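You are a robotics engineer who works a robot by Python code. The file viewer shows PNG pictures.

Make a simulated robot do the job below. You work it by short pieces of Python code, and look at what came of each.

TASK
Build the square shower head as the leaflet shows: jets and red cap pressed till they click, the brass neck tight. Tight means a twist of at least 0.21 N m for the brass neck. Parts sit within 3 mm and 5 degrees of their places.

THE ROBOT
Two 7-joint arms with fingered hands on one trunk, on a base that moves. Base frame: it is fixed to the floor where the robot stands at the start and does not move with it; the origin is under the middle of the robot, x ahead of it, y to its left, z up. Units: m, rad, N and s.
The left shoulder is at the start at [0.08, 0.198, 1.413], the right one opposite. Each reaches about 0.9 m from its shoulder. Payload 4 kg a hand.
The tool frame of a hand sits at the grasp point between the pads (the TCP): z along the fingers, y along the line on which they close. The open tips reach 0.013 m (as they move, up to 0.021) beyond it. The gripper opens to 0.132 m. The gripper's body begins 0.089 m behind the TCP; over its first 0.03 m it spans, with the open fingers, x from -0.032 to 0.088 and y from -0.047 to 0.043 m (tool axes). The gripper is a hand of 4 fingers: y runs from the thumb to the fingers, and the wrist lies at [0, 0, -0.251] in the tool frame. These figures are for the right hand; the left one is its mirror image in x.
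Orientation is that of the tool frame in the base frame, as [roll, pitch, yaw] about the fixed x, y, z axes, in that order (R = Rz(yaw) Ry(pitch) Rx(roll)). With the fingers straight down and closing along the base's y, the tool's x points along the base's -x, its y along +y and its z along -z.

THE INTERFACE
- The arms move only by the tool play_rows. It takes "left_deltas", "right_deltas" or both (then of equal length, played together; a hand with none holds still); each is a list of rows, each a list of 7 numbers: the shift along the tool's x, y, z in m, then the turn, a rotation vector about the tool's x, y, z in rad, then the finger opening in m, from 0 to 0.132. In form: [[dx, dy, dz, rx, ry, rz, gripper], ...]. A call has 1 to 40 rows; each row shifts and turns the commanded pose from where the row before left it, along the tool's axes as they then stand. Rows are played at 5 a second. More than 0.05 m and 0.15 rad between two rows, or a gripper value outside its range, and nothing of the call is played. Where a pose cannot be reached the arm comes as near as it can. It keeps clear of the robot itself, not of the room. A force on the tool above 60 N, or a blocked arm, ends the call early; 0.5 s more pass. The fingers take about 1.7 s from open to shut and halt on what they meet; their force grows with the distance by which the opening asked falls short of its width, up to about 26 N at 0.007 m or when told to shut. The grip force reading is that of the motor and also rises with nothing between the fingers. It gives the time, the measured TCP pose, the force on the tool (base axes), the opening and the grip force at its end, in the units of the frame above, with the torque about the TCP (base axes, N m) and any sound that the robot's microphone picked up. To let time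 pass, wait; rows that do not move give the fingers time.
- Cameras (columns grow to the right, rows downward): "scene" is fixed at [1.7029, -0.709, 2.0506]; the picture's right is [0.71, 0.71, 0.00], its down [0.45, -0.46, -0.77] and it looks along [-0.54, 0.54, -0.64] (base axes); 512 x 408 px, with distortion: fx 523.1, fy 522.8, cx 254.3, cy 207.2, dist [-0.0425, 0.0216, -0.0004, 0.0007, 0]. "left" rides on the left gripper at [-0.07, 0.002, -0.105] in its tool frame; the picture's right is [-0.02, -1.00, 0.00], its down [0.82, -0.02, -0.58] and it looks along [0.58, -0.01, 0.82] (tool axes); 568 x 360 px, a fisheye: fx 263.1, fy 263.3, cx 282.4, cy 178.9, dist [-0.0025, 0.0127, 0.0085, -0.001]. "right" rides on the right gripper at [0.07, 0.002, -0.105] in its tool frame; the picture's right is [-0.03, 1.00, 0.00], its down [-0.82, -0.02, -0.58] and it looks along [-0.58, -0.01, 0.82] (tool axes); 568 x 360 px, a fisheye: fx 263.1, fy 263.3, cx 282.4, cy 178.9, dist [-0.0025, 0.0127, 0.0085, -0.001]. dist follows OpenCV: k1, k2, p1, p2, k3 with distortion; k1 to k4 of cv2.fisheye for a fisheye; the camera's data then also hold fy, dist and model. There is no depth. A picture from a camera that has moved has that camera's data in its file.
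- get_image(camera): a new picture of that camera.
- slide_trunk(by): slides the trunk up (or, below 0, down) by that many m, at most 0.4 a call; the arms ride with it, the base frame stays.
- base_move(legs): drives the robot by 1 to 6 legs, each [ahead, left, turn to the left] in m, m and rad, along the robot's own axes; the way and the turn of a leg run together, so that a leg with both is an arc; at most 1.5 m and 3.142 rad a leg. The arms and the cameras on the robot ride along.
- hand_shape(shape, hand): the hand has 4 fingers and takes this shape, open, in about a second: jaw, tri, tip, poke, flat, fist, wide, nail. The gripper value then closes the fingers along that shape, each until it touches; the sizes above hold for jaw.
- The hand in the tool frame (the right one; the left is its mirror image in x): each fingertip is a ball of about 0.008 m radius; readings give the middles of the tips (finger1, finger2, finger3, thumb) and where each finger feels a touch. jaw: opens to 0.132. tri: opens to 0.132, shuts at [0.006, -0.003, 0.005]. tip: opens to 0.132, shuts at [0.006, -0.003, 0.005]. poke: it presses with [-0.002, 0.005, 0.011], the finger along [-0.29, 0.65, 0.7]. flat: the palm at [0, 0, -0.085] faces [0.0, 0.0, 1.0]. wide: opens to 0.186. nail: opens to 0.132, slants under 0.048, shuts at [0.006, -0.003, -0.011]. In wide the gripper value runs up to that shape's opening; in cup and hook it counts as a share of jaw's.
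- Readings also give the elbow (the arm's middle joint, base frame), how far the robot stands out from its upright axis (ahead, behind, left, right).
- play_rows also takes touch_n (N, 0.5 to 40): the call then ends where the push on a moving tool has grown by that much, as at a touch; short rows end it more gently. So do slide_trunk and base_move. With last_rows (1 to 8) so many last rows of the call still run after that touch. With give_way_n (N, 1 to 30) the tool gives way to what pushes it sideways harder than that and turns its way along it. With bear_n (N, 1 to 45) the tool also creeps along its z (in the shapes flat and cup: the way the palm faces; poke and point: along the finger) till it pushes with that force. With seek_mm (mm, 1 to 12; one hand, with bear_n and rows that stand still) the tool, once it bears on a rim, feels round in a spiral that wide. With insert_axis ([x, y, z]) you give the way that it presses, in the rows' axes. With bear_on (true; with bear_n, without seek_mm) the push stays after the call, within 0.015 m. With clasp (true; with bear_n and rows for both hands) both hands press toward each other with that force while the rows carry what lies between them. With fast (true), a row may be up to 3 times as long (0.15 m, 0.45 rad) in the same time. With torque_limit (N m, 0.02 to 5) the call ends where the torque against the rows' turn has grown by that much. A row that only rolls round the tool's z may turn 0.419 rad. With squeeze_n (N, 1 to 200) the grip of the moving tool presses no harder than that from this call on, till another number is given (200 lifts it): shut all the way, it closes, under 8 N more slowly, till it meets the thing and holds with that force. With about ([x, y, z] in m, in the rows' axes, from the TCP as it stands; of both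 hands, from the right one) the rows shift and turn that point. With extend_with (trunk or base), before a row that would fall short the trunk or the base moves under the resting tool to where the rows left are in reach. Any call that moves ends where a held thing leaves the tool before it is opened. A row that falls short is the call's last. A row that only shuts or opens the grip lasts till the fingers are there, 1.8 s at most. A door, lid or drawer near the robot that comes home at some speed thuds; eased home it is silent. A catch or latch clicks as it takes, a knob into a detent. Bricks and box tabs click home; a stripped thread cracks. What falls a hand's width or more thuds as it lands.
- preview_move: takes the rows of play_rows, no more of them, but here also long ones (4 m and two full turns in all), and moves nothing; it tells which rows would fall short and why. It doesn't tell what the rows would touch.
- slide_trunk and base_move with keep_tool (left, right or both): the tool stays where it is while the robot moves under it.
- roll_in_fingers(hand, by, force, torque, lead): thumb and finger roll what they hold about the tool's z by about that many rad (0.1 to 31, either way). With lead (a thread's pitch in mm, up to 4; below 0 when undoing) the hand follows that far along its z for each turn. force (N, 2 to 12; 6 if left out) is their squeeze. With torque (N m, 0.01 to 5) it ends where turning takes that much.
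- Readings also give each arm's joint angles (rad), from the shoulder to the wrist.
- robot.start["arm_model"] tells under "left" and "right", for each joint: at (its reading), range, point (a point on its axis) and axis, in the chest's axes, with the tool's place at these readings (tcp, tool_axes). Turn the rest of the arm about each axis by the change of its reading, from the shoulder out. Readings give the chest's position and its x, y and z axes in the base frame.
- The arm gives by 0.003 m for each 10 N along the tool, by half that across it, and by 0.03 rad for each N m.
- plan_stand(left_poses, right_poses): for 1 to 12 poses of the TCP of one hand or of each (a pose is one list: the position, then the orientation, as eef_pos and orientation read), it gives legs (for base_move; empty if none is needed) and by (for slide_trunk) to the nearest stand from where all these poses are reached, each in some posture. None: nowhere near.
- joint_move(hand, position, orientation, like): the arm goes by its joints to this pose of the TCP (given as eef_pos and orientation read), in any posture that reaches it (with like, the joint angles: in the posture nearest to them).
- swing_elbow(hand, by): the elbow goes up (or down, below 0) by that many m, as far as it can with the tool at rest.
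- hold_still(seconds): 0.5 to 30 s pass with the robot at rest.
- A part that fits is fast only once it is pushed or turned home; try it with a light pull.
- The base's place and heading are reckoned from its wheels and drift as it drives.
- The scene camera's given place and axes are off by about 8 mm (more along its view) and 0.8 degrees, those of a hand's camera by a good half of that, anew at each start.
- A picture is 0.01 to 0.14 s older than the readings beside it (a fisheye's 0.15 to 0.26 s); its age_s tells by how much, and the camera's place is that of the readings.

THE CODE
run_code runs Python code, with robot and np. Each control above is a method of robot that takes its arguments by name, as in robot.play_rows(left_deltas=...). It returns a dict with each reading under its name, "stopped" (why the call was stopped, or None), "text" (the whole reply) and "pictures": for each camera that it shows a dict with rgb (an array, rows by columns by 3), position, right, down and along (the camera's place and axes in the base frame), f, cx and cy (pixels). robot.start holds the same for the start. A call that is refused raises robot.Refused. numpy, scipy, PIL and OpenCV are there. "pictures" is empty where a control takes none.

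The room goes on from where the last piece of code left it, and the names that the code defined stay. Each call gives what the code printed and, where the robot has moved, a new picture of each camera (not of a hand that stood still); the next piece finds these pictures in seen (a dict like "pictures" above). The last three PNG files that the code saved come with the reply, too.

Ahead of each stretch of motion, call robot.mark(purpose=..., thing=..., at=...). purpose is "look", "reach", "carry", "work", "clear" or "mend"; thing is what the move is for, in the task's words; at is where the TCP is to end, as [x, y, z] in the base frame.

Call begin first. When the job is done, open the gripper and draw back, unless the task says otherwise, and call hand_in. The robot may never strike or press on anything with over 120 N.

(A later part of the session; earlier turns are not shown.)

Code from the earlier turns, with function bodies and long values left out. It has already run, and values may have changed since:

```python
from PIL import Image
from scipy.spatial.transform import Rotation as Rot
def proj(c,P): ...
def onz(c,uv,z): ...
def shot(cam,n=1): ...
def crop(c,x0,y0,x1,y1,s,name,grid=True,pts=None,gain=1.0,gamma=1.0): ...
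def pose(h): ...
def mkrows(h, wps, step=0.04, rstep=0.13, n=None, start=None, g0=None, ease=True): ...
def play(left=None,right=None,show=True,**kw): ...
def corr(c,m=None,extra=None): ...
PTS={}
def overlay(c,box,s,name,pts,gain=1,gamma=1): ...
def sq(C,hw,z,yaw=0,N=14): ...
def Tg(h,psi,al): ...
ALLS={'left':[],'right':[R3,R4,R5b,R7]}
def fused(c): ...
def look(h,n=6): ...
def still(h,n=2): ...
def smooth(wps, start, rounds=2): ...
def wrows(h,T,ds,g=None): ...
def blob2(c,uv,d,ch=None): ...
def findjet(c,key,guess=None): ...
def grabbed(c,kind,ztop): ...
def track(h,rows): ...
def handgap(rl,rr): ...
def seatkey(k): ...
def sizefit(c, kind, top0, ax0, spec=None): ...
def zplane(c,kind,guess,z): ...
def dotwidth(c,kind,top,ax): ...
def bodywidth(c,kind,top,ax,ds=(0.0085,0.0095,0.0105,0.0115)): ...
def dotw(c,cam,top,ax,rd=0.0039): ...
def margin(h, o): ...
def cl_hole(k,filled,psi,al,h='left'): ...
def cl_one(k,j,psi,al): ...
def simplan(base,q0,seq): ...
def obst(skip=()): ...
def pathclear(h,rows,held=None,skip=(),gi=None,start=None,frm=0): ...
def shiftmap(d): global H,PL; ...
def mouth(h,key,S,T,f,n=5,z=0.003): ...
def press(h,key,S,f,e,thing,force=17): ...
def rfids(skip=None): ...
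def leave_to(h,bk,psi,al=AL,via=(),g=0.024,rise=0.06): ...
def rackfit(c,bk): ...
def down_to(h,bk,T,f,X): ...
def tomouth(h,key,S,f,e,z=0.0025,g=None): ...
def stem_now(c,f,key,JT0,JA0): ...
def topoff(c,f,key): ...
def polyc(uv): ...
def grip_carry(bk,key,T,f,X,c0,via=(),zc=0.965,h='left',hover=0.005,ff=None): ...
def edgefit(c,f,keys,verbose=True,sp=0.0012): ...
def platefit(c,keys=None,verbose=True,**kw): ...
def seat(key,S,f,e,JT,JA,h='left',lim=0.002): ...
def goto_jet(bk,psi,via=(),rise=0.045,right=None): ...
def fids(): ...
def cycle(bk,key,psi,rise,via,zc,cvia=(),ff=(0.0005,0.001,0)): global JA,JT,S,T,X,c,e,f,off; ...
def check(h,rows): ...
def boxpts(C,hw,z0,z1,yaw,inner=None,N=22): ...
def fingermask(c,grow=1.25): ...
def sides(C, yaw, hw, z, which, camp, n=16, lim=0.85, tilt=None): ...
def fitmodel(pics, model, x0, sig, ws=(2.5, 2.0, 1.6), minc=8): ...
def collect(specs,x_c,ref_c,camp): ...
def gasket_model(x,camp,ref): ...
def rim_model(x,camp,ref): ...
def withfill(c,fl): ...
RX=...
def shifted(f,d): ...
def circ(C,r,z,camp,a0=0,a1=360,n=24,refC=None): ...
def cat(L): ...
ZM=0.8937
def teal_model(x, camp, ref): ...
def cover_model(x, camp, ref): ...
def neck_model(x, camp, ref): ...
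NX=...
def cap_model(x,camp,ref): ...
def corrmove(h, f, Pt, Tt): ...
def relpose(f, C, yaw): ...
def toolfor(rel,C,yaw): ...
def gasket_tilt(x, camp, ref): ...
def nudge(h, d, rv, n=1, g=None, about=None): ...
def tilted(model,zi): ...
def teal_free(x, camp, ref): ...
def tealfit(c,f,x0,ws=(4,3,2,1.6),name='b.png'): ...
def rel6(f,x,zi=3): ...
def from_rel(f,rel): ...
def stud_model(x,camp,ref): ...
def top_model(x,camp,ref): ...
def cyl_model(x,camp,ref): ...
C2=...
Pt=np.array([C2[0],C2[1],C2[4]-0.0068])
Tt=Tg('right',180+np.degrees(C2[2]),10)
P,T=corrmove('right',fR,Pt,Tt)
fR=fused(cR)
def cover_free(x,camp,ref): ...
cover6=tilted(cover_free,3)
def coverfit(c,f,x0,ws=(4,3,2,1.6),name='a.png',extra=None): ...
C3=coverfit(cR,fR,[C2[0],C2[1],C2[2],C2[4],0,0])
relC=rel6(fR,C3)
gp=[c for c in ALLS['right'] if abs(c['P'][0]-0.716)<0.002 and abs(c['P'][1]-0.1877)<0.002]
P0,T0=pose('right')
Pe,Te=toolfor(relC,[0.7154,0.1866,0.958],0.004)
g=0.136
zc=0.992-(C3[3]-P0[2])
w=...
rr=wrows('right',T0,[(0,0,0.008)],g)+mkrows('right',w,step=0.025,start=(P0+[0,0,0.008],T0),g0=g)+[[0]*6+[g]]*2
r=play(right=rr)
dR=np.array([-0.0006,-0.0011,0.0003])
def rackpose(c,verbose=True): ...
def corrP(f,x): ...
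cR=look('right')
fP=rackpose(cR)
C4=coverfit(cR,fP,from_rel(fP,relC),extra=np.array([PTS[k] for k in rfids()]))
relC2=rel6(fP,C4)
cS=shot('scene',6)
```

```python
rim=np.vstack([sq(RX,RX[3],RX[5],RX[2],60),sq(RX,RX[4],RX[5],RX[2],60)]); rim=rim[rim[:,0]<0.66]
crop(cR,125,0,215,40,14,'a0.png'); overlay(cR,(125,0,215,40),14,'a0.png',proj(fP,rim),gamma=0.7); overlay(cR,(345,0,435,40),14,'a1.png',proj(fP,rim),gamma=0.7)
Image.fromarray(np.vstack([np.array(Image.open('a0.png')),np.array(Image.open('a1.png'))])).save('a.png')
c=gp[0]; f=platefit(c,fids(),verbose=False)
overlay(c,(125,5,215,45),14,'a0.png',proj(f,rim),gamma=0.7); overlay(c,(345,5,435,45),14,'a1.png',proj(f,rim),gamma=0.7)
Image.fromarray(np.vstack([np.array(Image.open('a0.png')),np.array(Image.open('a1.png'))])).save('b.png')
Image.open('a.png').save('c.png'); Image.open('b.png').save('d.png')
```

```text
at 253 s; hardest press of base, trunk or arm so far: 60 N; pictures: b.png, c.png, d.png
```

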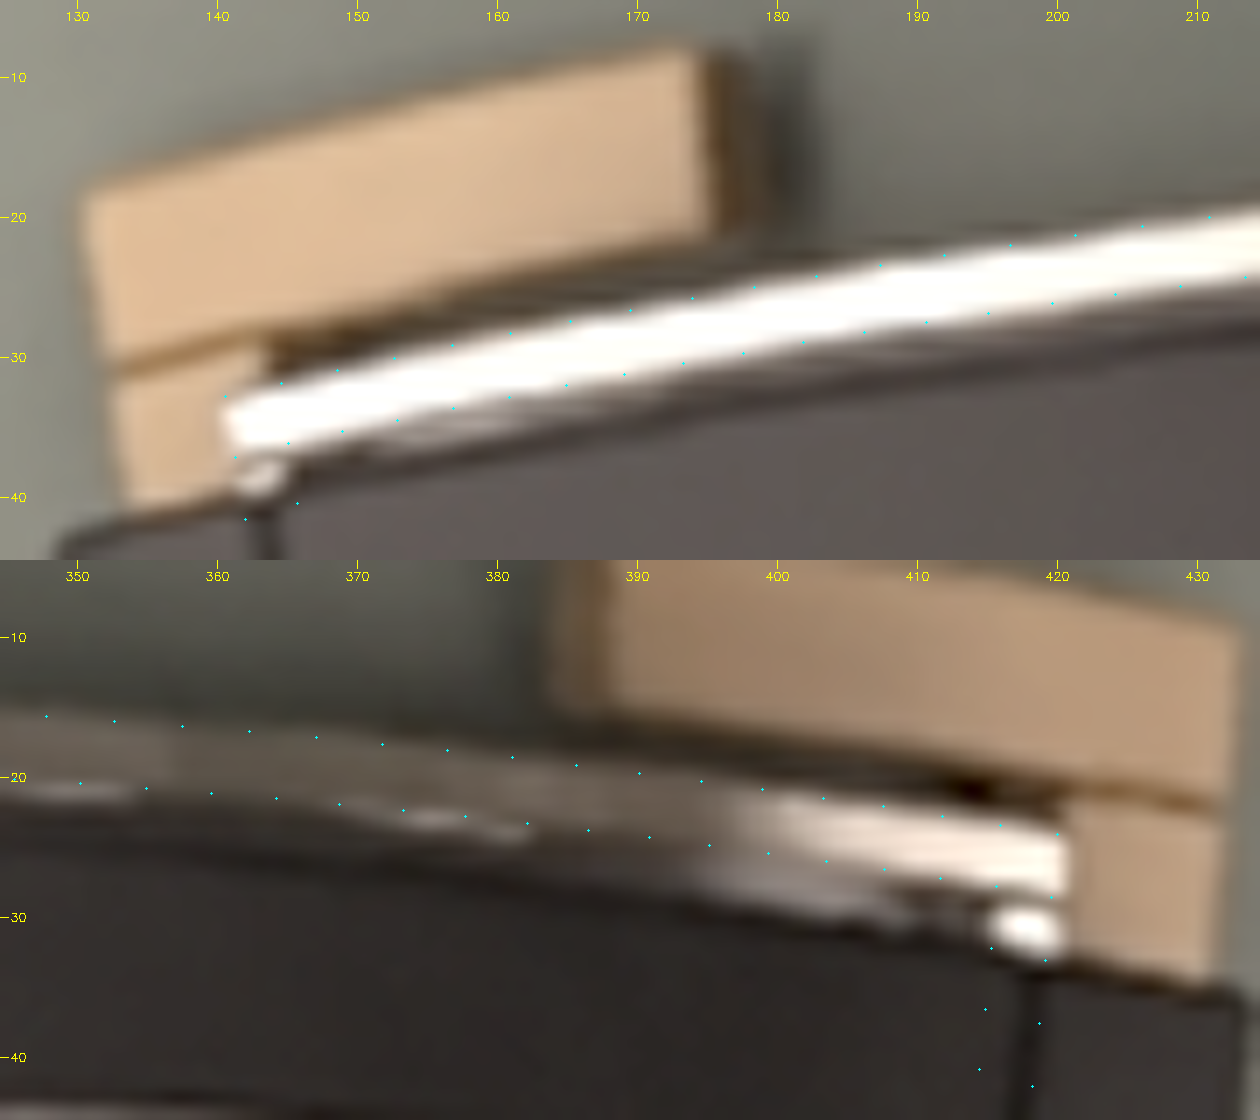

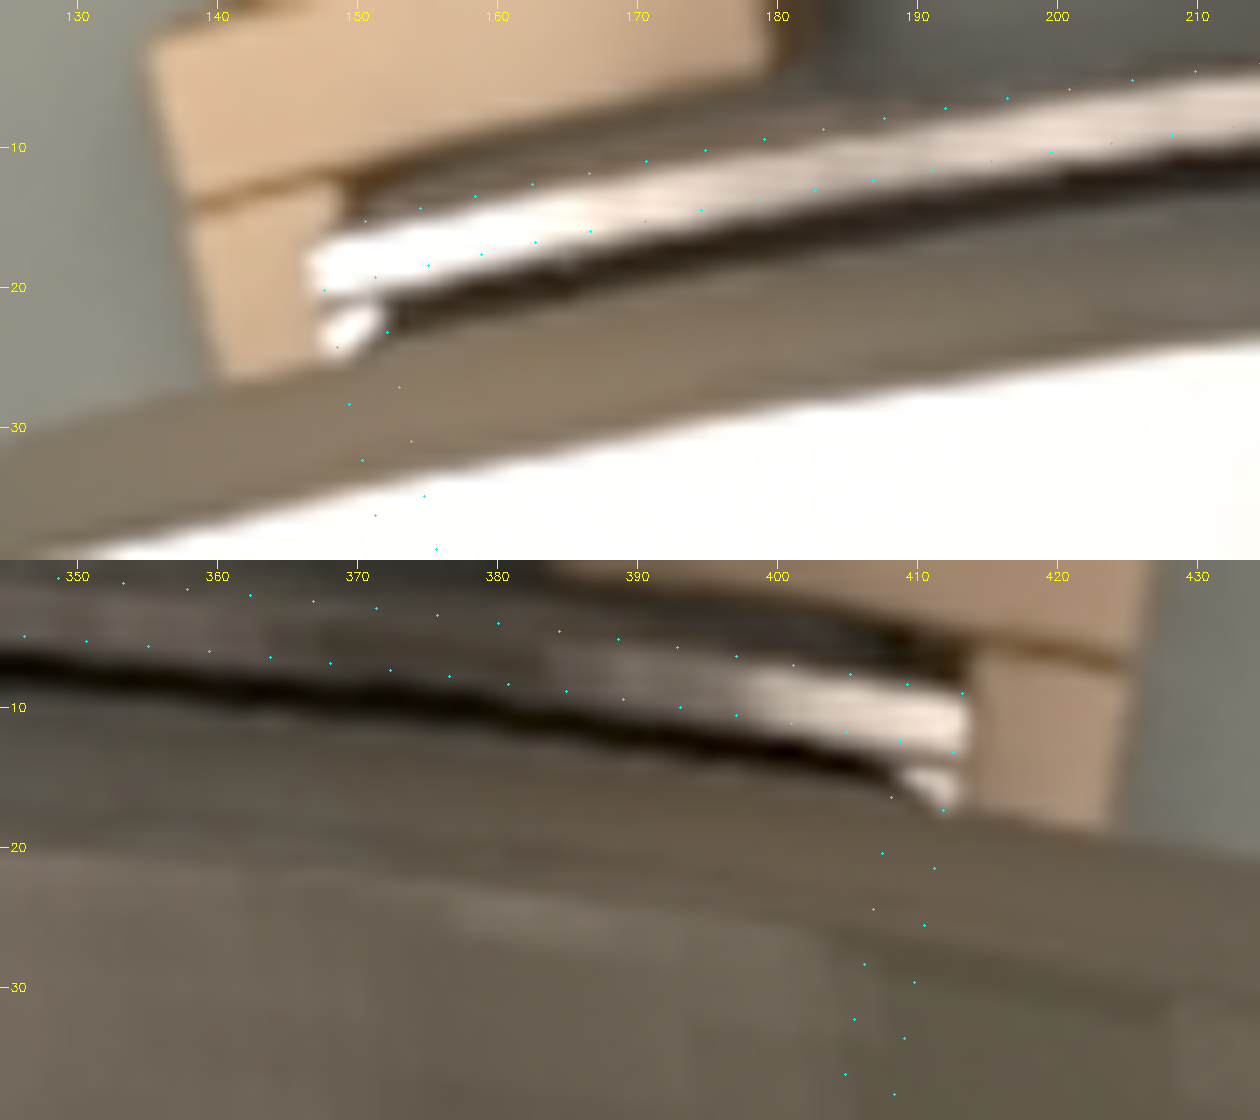

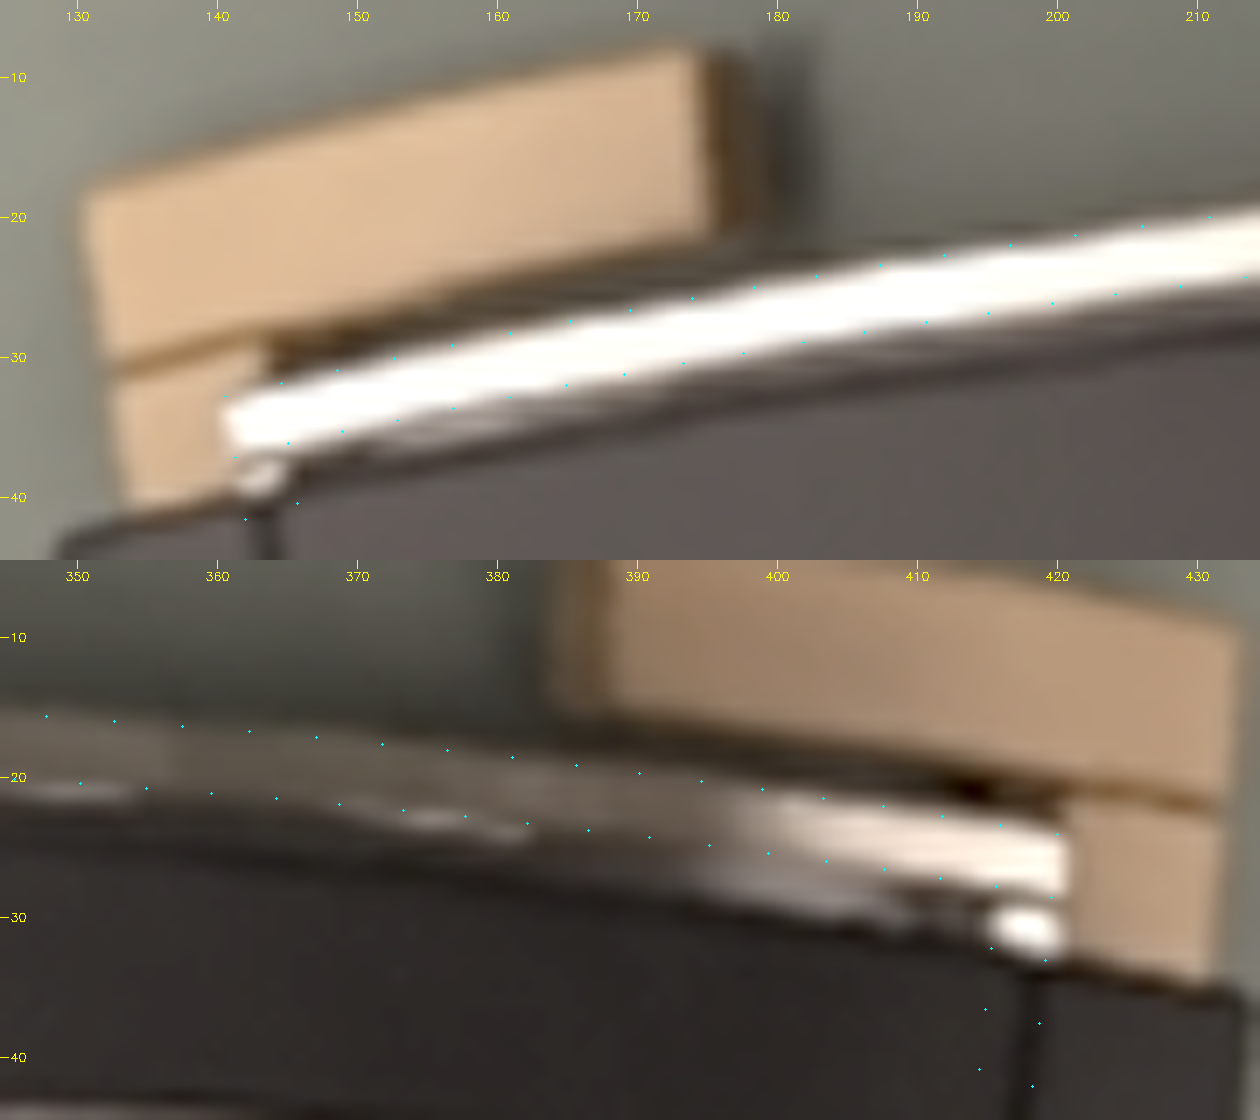

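```python
rows,T=nudge('right',[0.7156-C4[0],0.1866-C4[1],-0.001],[0.001,-0.012,0.004-C4[2]],n=1,about=[C4[0],C4[1],C4[3]])
rows+=wrows('right',T,[(0,0,-0.0015)]*3+[(0,0,-0.002)]*2+[(0,0,-0.004)]*2+[(0,0,-0.0015)])+still('right',2)
robot.mark(purpose='carry',thing='cover',at=(pose('right')[0]+[-0.0013,-0.0008,-0.019]).tolist())
r=play(right=rows,touch_n=3)
cR=look('right'); fP=rackpose(cR); print(fP['P'])
C5=coverfit(cR,fP,from_rel(fP,relC2),extra=rim); relC2=rel6(fP,C5); print(relC2[0])
```

```text
t 254.9 stopped: None
  left [0.9501, 0.3568, 0.9744] [3.135, -0.347, -0.003] F [-0.6, -0.7, -0.3] M [0.02, 0.02, -0.03] gap 0.0239 gf 0.0
  right [0.7146, 0.1862, 0.9306] [3.137, 0.187, 3.138] F [0.1, 0.6, -2.5] M [0.02, 0.01, 0.01] gap 0.1473 gf 22.4
  > left_mean force: [-0.65, 0.58, 0.11]
  > right_mean force: [-0.14, 0.95, -2.83]
  > right_touch: [[0.0191, 0.0755, -0.008], [-0.0182, 0.0757, -0.0017], [-0.0186, -0.0741, -0.0005], [0.0183, -0.0755, -0.0069]]
  > right joints allow a turn about the tool's z of: [1.745, -4.538]
  > hardest press of base, trunk or arm so far: 60 N
  > stops so far: 3
edgefit {'r11': 28, 'r12': 23, 'r21': 28, 'r22': 28, 'r23': 20, 'r31': 12, 'r32': 28, 'r33': 28, 'r42': 11, 'r43': 28} med 0.08 shift [ 1.2  1.9  0.1 -2.8 -0.6 -0.4] size [0.    0.    0.    0.    0.051]
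[0.71533024 0.18668426 0.93099234]
pts [78] med 0.11 x [ 0.715   0.1864 -0.0028  0.9362  0.0037  0.0021] sd [0.1 0.1 1.2 0.1 1.3 1. ]
[-0.00064474 -0.00023765 -0.00519712]
at 255 s; hardest press of base, trunk or arm so far: 60 N; pictures: scene, right, a.png
```

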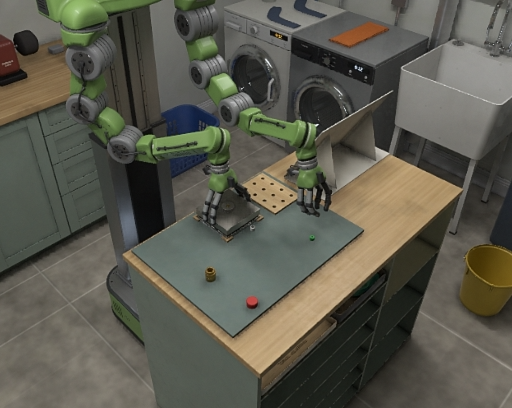

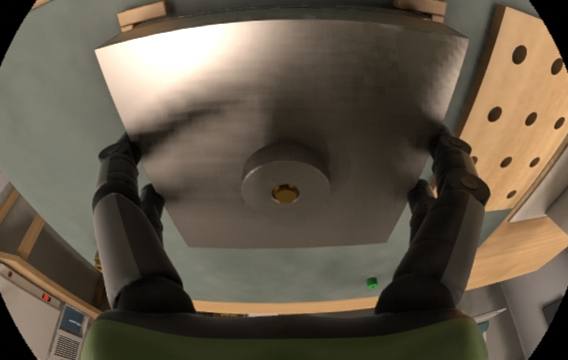

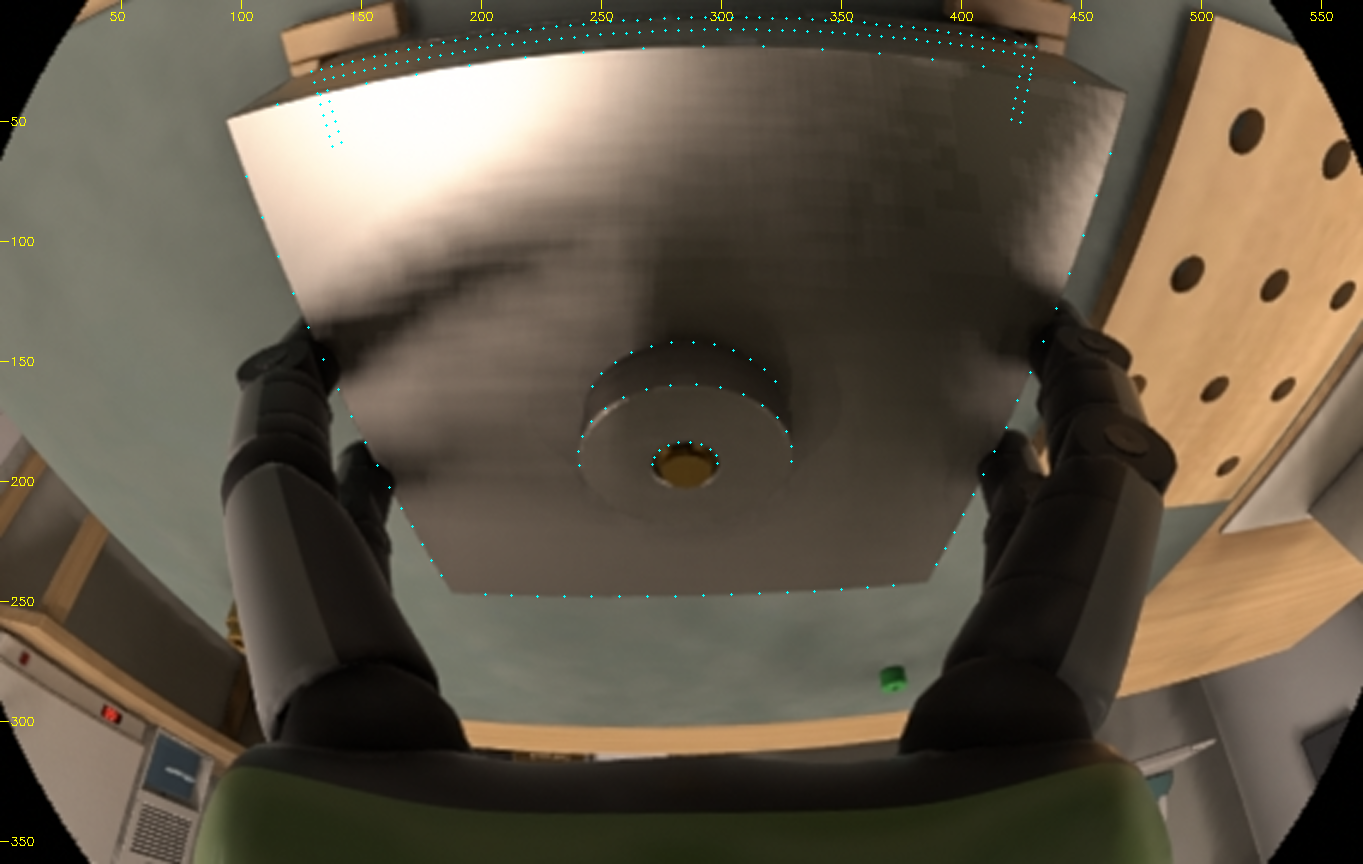

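```python
rows,T=nudge('right',[0.0005,0.0002,0.0],[-0.002,-0.001,0.006],n=1,about=[C5[0],C5[1],C5[3]])
rows+=wrows('right',T,[(0,0,-0.001)]*4+[(0,0,-0.0015)]*7)
robot.mark(purpose='carry',thing='cover',at=(pose('right')[0]+[0.0005,0,-0.0105]).tolist())
r=play(right=rows,touch_n=6)
cR=look('right'); fP=rackpose(cR); print(fP['P'])
C6=coverfit(cR,fP,from_rel(fP,relC2),extra=rim); relC2=rel6(fP,C6); print(relC2[0])
cS=shot('scene',6); crop(cS,180,175,290,255,9,'b.png')
```

```text
t 257.0 stopped: stopped in row 8 (right hand): the force on the tool changed by as much as was asked; the commanded pose now lies on the row's line, as far along as the tool got
  left [0.9502, 0.3571, 0.9742] [3.135, -0.347, -0.003] F [0.1, 1.1, -0.2] M [-0.01, 0.01, 0.02] gap 0.0239 gf 0.1
  right [0.7165, 0.1868, 0.9271] [3.137, 0.184, -3.136] F [-0.1, -0.6, -2.4] M [0.01, 0.01, 0.01] gap 0.1472 gf 21.6
  > right_touch: [[0.0187, 0.0744, -0.0076], [-0.0186, 0.0749, 0.0001], [-0.0179, -0.0747, -0.0016], [0.0177, -0.075, -0.0073]]
  > right joints allow a turn about the tool's z of: [1.745, -4.538]
  > hardest press of base, trunk or arm so far: 60 N
  > stops so far: 3
  > stopped in row 8 (right hand): the force on the tool changed by as much as was asked; the commanded pose now lies on the row's line, as far along as the tool got
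edgefit {'r11': 28, 'r12': 18, 'r21': 28, 'r22': 28, 'r23': 17, 'r31': 12, 'r32': 28, 'r33': 28, 'r42': 13, 'r43': 28} med 0.1 shift [ 0.1  0.4 -0.2  0.6 -1.1 -1.3] size [0.    0.    0.    0.    0.047]
[0.71546268 0.18637627 0.92740678]
pts [78] med 0.11 x [0.7151 0.1861 0.0046 0.9325 0.0051 0.0076] sd [0.1 0.1 1.2 0.1 1.3 1. ]
[-0.00058436 -0.0002805  -0.00504484]
at 257 s; hardest press of base, trunk or arm so far: 60 N; pictures: scene, right, a.png, b.png
```

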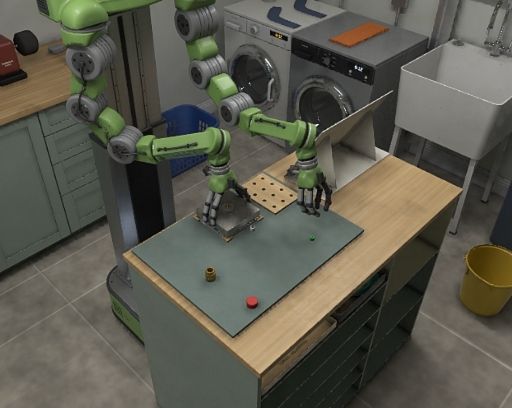

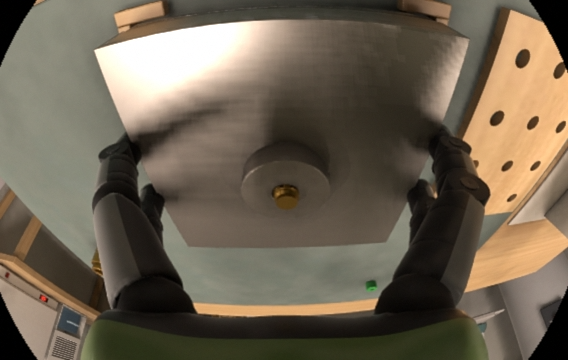

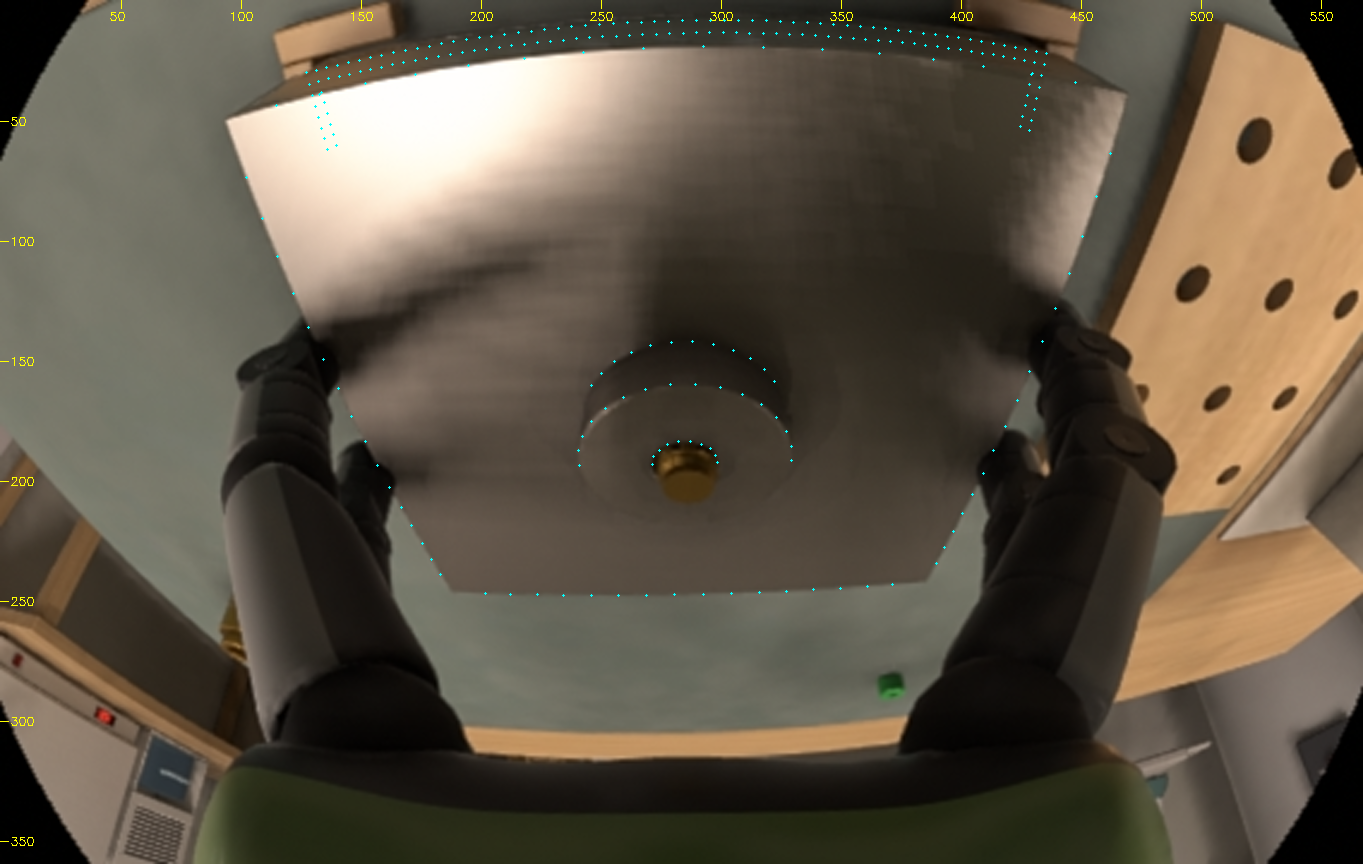

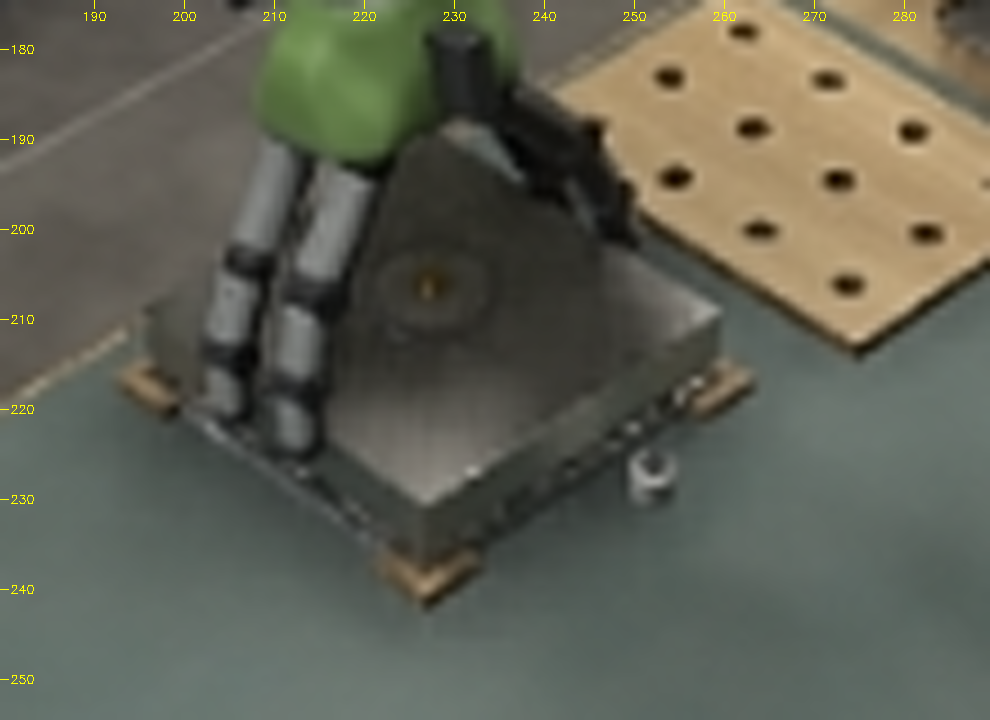

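```python
rows,T=nudge('right',[0.0007,0.0009,0.0],[-0.003,-0.004,0.0],n=1,about=[C6[0],C6[1],C6[3]-0.022])
rows+=wrows('right',T,[(0,0,-0.001)]*10)
robot.mark(purpose='carry',thing='cover',at=(pose('right')[0]+[0.0007,0.0009,-0.0065]).tolist())
r=play(right=rows,touch_n=6)
cR=look('right'); fP=rackpose(cR); print(fP['P'])
C7=coverfit(cR,fP,from_rel(fP,relC2),extra=rim); relC2=rel6(fP,C7); print(relC2[0])
SXr=fitmodel([(cR,fP)],top_model,np.array([0.7153,0.1865]),[0.002,0.002])
cS=shot('scene',6); crop(cS,180,175,290,255,9,'b.png')
```

```text
t 259.6 stopped: stopped in row 10 (right hand): the force on the tool changed by as much as was asked; the commanded pose now lies on the row's line, as far along as the tool got
  left [0.95, 0.3567, 0.9744] [3.135, -0.347, -0.003] F [0.1, 0.3, 0.6] M [-0.01, 0.01, 0.02] gap 0.0239 gf 0.0
  right [0.7163, 0.1872, 0.9226] [3.138, 0.19, -3.136] F [-0.4, 0.3, 0.0] M [0.05, -0.01, 0.0] gap 0.1472 gf 22.3
  > right_touch: [[0.0184, 0.0755, -0.0069], [-0.019, 0.0752, -0.0004], [-0.0175, -0.0751, -0.0015], [0.0184, -0.0753, -0.0064]]
  > right joints allow a turn about the tool's z of: [1.571, -4.538]
  > hardest press of base, trunk or arm so far: 60 N
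  > stops so far: 3
  > stopped in row 10 (right hand): the force on the tool changed by as much as was asked; the commanded pose now lies on the row's line, as far along as the tool got
edgefit {'r11': 28, 'r12': 11, 'r21': 28, 'r22': 28, 'r23': 11, 'r31': 12, 'r32': 28, 'r33': 28, 'r42': 12, 'r43': 28} med 0.09 shift [ 0.4  0.8 -0.4 -2.6 -1.5 -1.3] size [0.    0.    0.    0.    0.048]
[0.71569742 0.18731146 0.92322078]
pts [78] med 0.11 x [7.152e-01 1.869e-01 6.100e-03 9.284e-01 1.300e-03 7.000e-04] sd [0.1 0.1 1.1 0.1 1.3 1. ]
[-0.00051633 -0.00037687 -0.00518484]
pts [27] med 0.1 x [0.7151 0.1865] sd [0.1 0.1]
at 260 s; hardest press of base, trunk or arm so far: 60 N; pictures: scene, right, a.png, b.png
```

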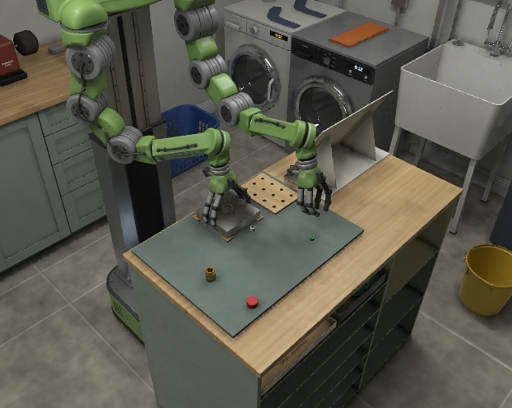

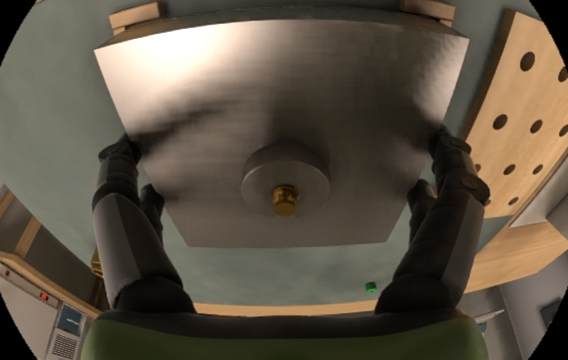

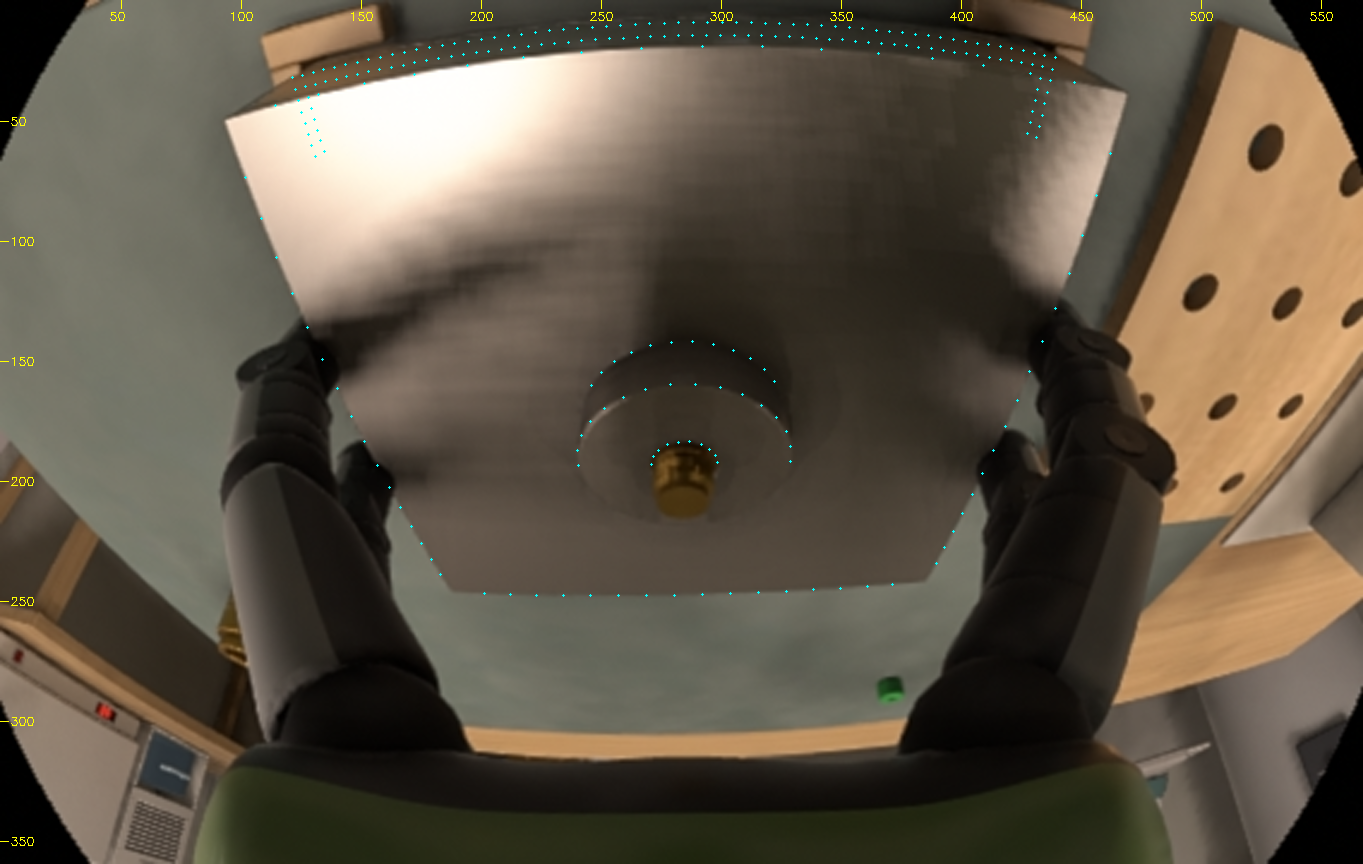

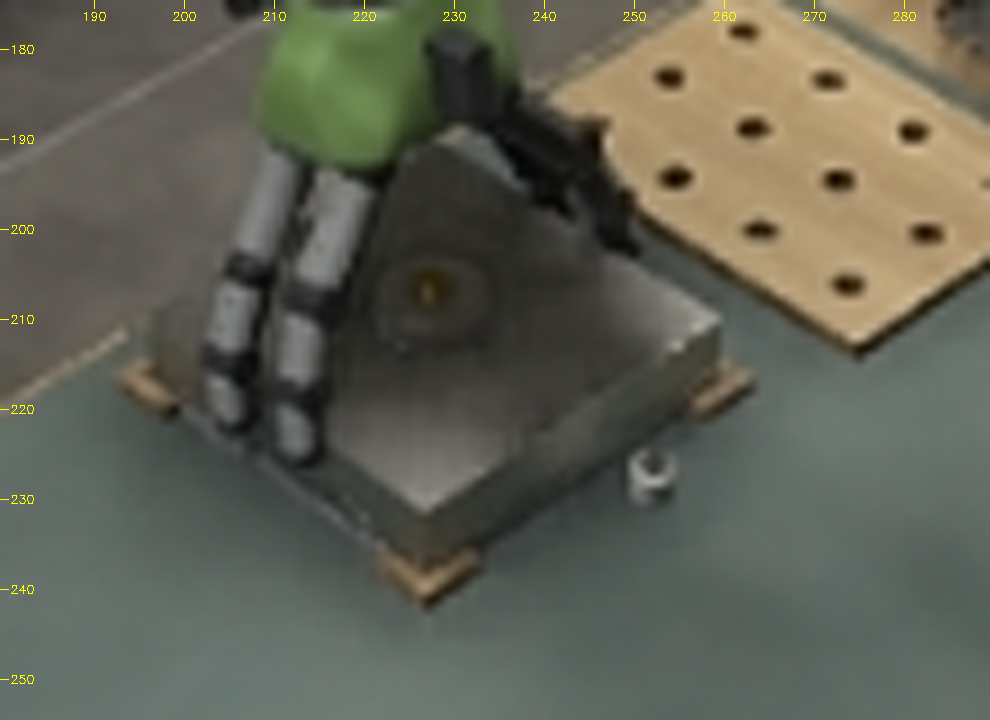

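```python
P0,T0=pose('right'); Tn=Tg('right',295,0); Pn=np.array([NX[0]+0.001,NX[1],0.952])
w=smooth([(P0+[0,0,0.05],T0,0.165),(np.array([0.76,0.11,0.995]),Tg('right',205,6),0.13),(np.array([0.86,-0.02,0.985]),Tg('right',280,0),0.05),(Pn,Tn,0.045)],(P0,T0,0.165))
rr=[[0]*6+[0.165]]+mkrows('right',w,step=0.035,rstep=0.145,g0=0.165)+[[0]*6+[0.045]]*2
print(check('right',rr),handgap(still('left',len(rr)),rr)); print([np.round(np.r_[p,g],3).tolist() for p,t,g in track('right',rr)])
```

```text
19 rows; every row is in reach | q end [ 0.05  0.27  0.87  0.53  2.46  2.04 -1.18] nearest link point [0.042 0.206] max|q6| 2.38 err 0.0000
True [0.12 0.11 0.11 0.12 0.14 0.15 0.17 0.19 0.2  0.21 0.22 0.23 0.24 0.25
 0.26 0.27 0.28 0.28 0.28]
[[0.716, 0.187, 0.923, 0.165], [0.716, 0.187, 0.94, 0.165], [0.723, 0.175, 0.97, 0.159], [0.738, 0.149, 0.984, 0.148], [0.752, 0.126, 0.99, 0.137], [0.764, 0.106, 0.992, 0.127], [0.776, 0.09, 0.993, 0.117], [0.787, 0.075, 0.992, 0.109], [0.798, 0.061, 0.991, 0.1], [0.809, 0.047, 0.99, 0.091], [0.82, 0.032, 0.989, 0.082], [0.831, 0.018, 0.988, 0.073], [0.842, 0.004, 0.987, 0.065], [0.852, -0.009, 0.982, 0.057], [0.862, -0.022, 0.974, 0.051], [0.871, -0.032, 0.961, 0.046], [0.875, -0.037, 0.952, 0.045], [0.875, -0.037, 0.952, 0.045], [0.875, -0.037, 0.952, 0.045]]
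at 260 s; hardest press of base, trunk or arm so far: 60 N; pictures: scene
```

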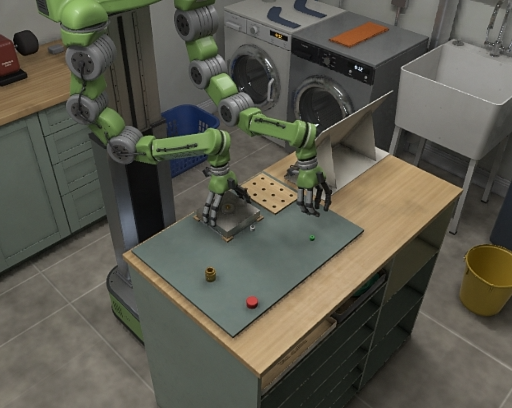

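```python
robot.mark(purpose='reach',thing='brass neck',at=Pn.tolist())
r=play(right=rr); print(r['right_fingertips'],r['right_joint angles'])
cR=look('right'); fR=fused(cR); print(fR['P'])
N1=fitmodel([(cR,fR)],neck_model,np.array([NX[0],NX[1],0.015,0.921,0.012,0.929,0.0084]),[0.004,0.004,0.001,0.002,0.001,0.002,0.001],ws=(5,4,3,2,1.6))
u,v=proj(fR,[N1[0],N1[1],0.912])[0].astype(int); overlay(cR,(u-50,v-55,u+50,v+55),9,'a.png',proj(fR,neck_model(N1,fR['position'],N1)[0]),gamma=0.7)
cS=shot('scene',6); crop(cS,180,175,290,255,9,'b.png')
```

```text
t 264.5 stopped: None
  left [0.9498, 0.3564, 0.9746] [3.135, -0.349, -0.002] F [0.9, -0.1, 0.0] M [0.03, 0.01, 0.0] gap 0.0239 gf 0.0
  right [0.8756, -0.0362, 0.9539] [3.14, -0.007, -1.139] F [0.0, 0.3, -0.5] M [0.0, 0.0, 0.0] gap 0.0435 gf 0.1
  > left_mean force: [0.33, -0.02, 0.29]
  > right_mean force: [0.41, -0.21, -0.4]
  > right joints allow a turn about the tool's z of: [4.363, -1.92]
  > hardest press of base, trunk or arm so far: 60 N
  > stops so far: 3
[[0.0181, 0.0293, 0.0054], [-0.018, 0.0305, 0.005], [-0.0179, -0.0293, 0.0047], [0.0184, -0.0294, 0.0059]] [0.049, 0.26, 0.866, 0.553, 2.438, 2.063, -1.183]
[ 0.87575906 -0.03611356  0.95384369]
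pts [76] med 0.22 x [ 0.8768 -0.0338  0.0153  0.9223  0.0109  0.9263  0.0108] sd [0.1 0.3 0.2 0.5 0.1 0.5 0.1]
at 265 s; hardest press of base, trunk or arm so far: 60 N; pictures: scene, right, a.png, b.png
```

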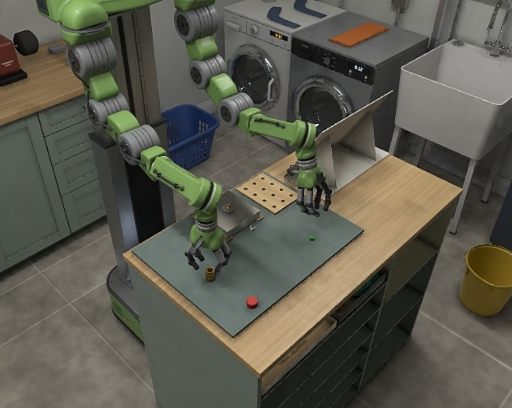

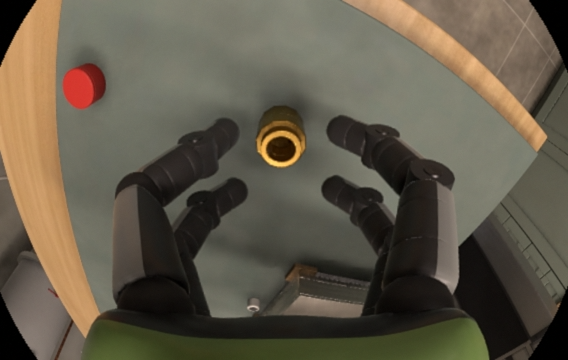

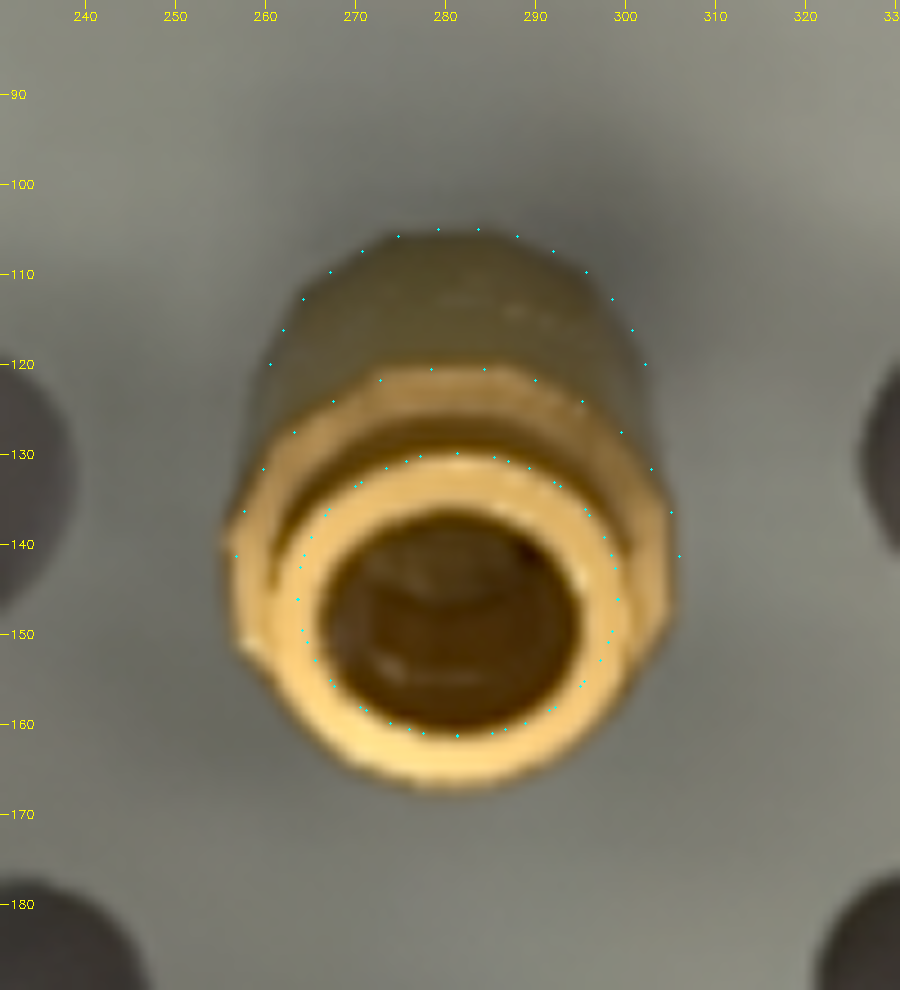

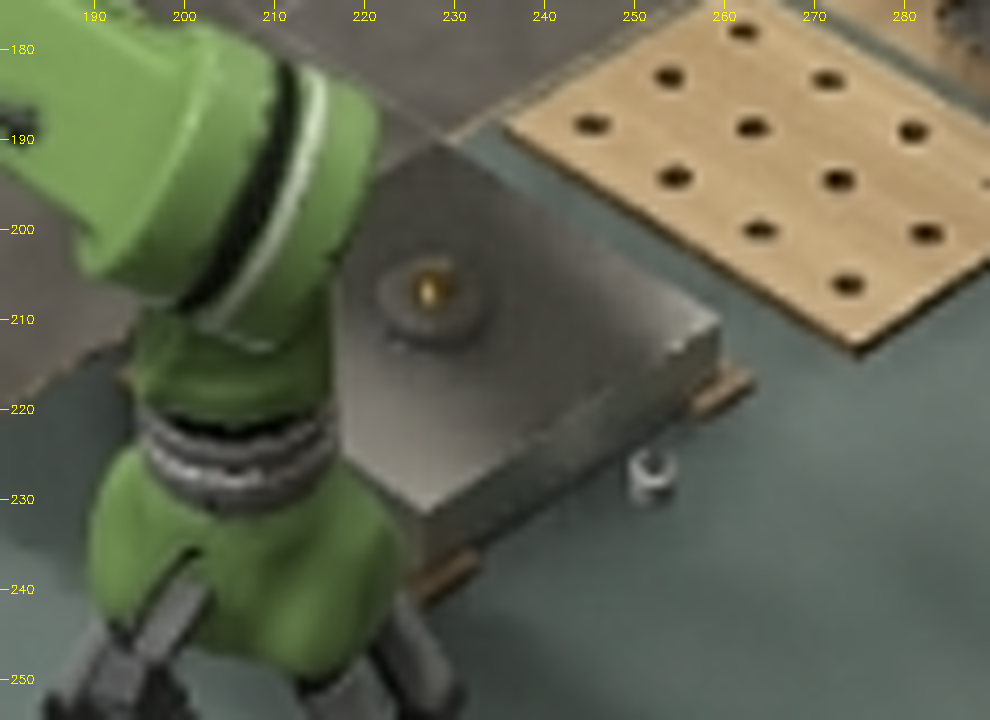

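```python
c0=onz(fR,[(280.5,148.6)],0.9295)[0]; print(c0)
N1=fitmodel([(cR,fR)],neck_model,np.array([c0[0],c0[1],0.0152,0.9215,0.012,0.9295,0.0085]),[0.004,0.004,0.001,0.002,0.001,0.002,0.001],ws=(2.5,2,1.6))
overlay(cR,(u-50,v-55,u+50,v+55),8,'a.png',proj(fR,neck_model(N1,fR['position'],N1)[0]),gamma=0.7)
c=look('right',12); pts=np.vstack([sq([0.7152,0.1868],0.075,z,0.005,25) for z in (0.9042,0.928,ZM)]); pts=pts[pts[:,1]<0.113]
overlay(c,(255,255,385,320),10,'b.png',proj(fused(c),pts),gamma=0.6); crop(c,255,255,385,320,10,'c.png',gamma=0.6)
```

```text
[ 0.87732276 -0.0336094   0.9295    ]
pts [76] med 0.17 x [ 0.8774 -0.0339  0.015   0.9224  0.012   0.9307  0.0087] sd [0.1 0.3 0.2 0.5 0.1 0.6 0.1]
at 265 s; hardest press of base, trunk or arm so far: 60 N; pictures: a.png, b.png, c.png
```

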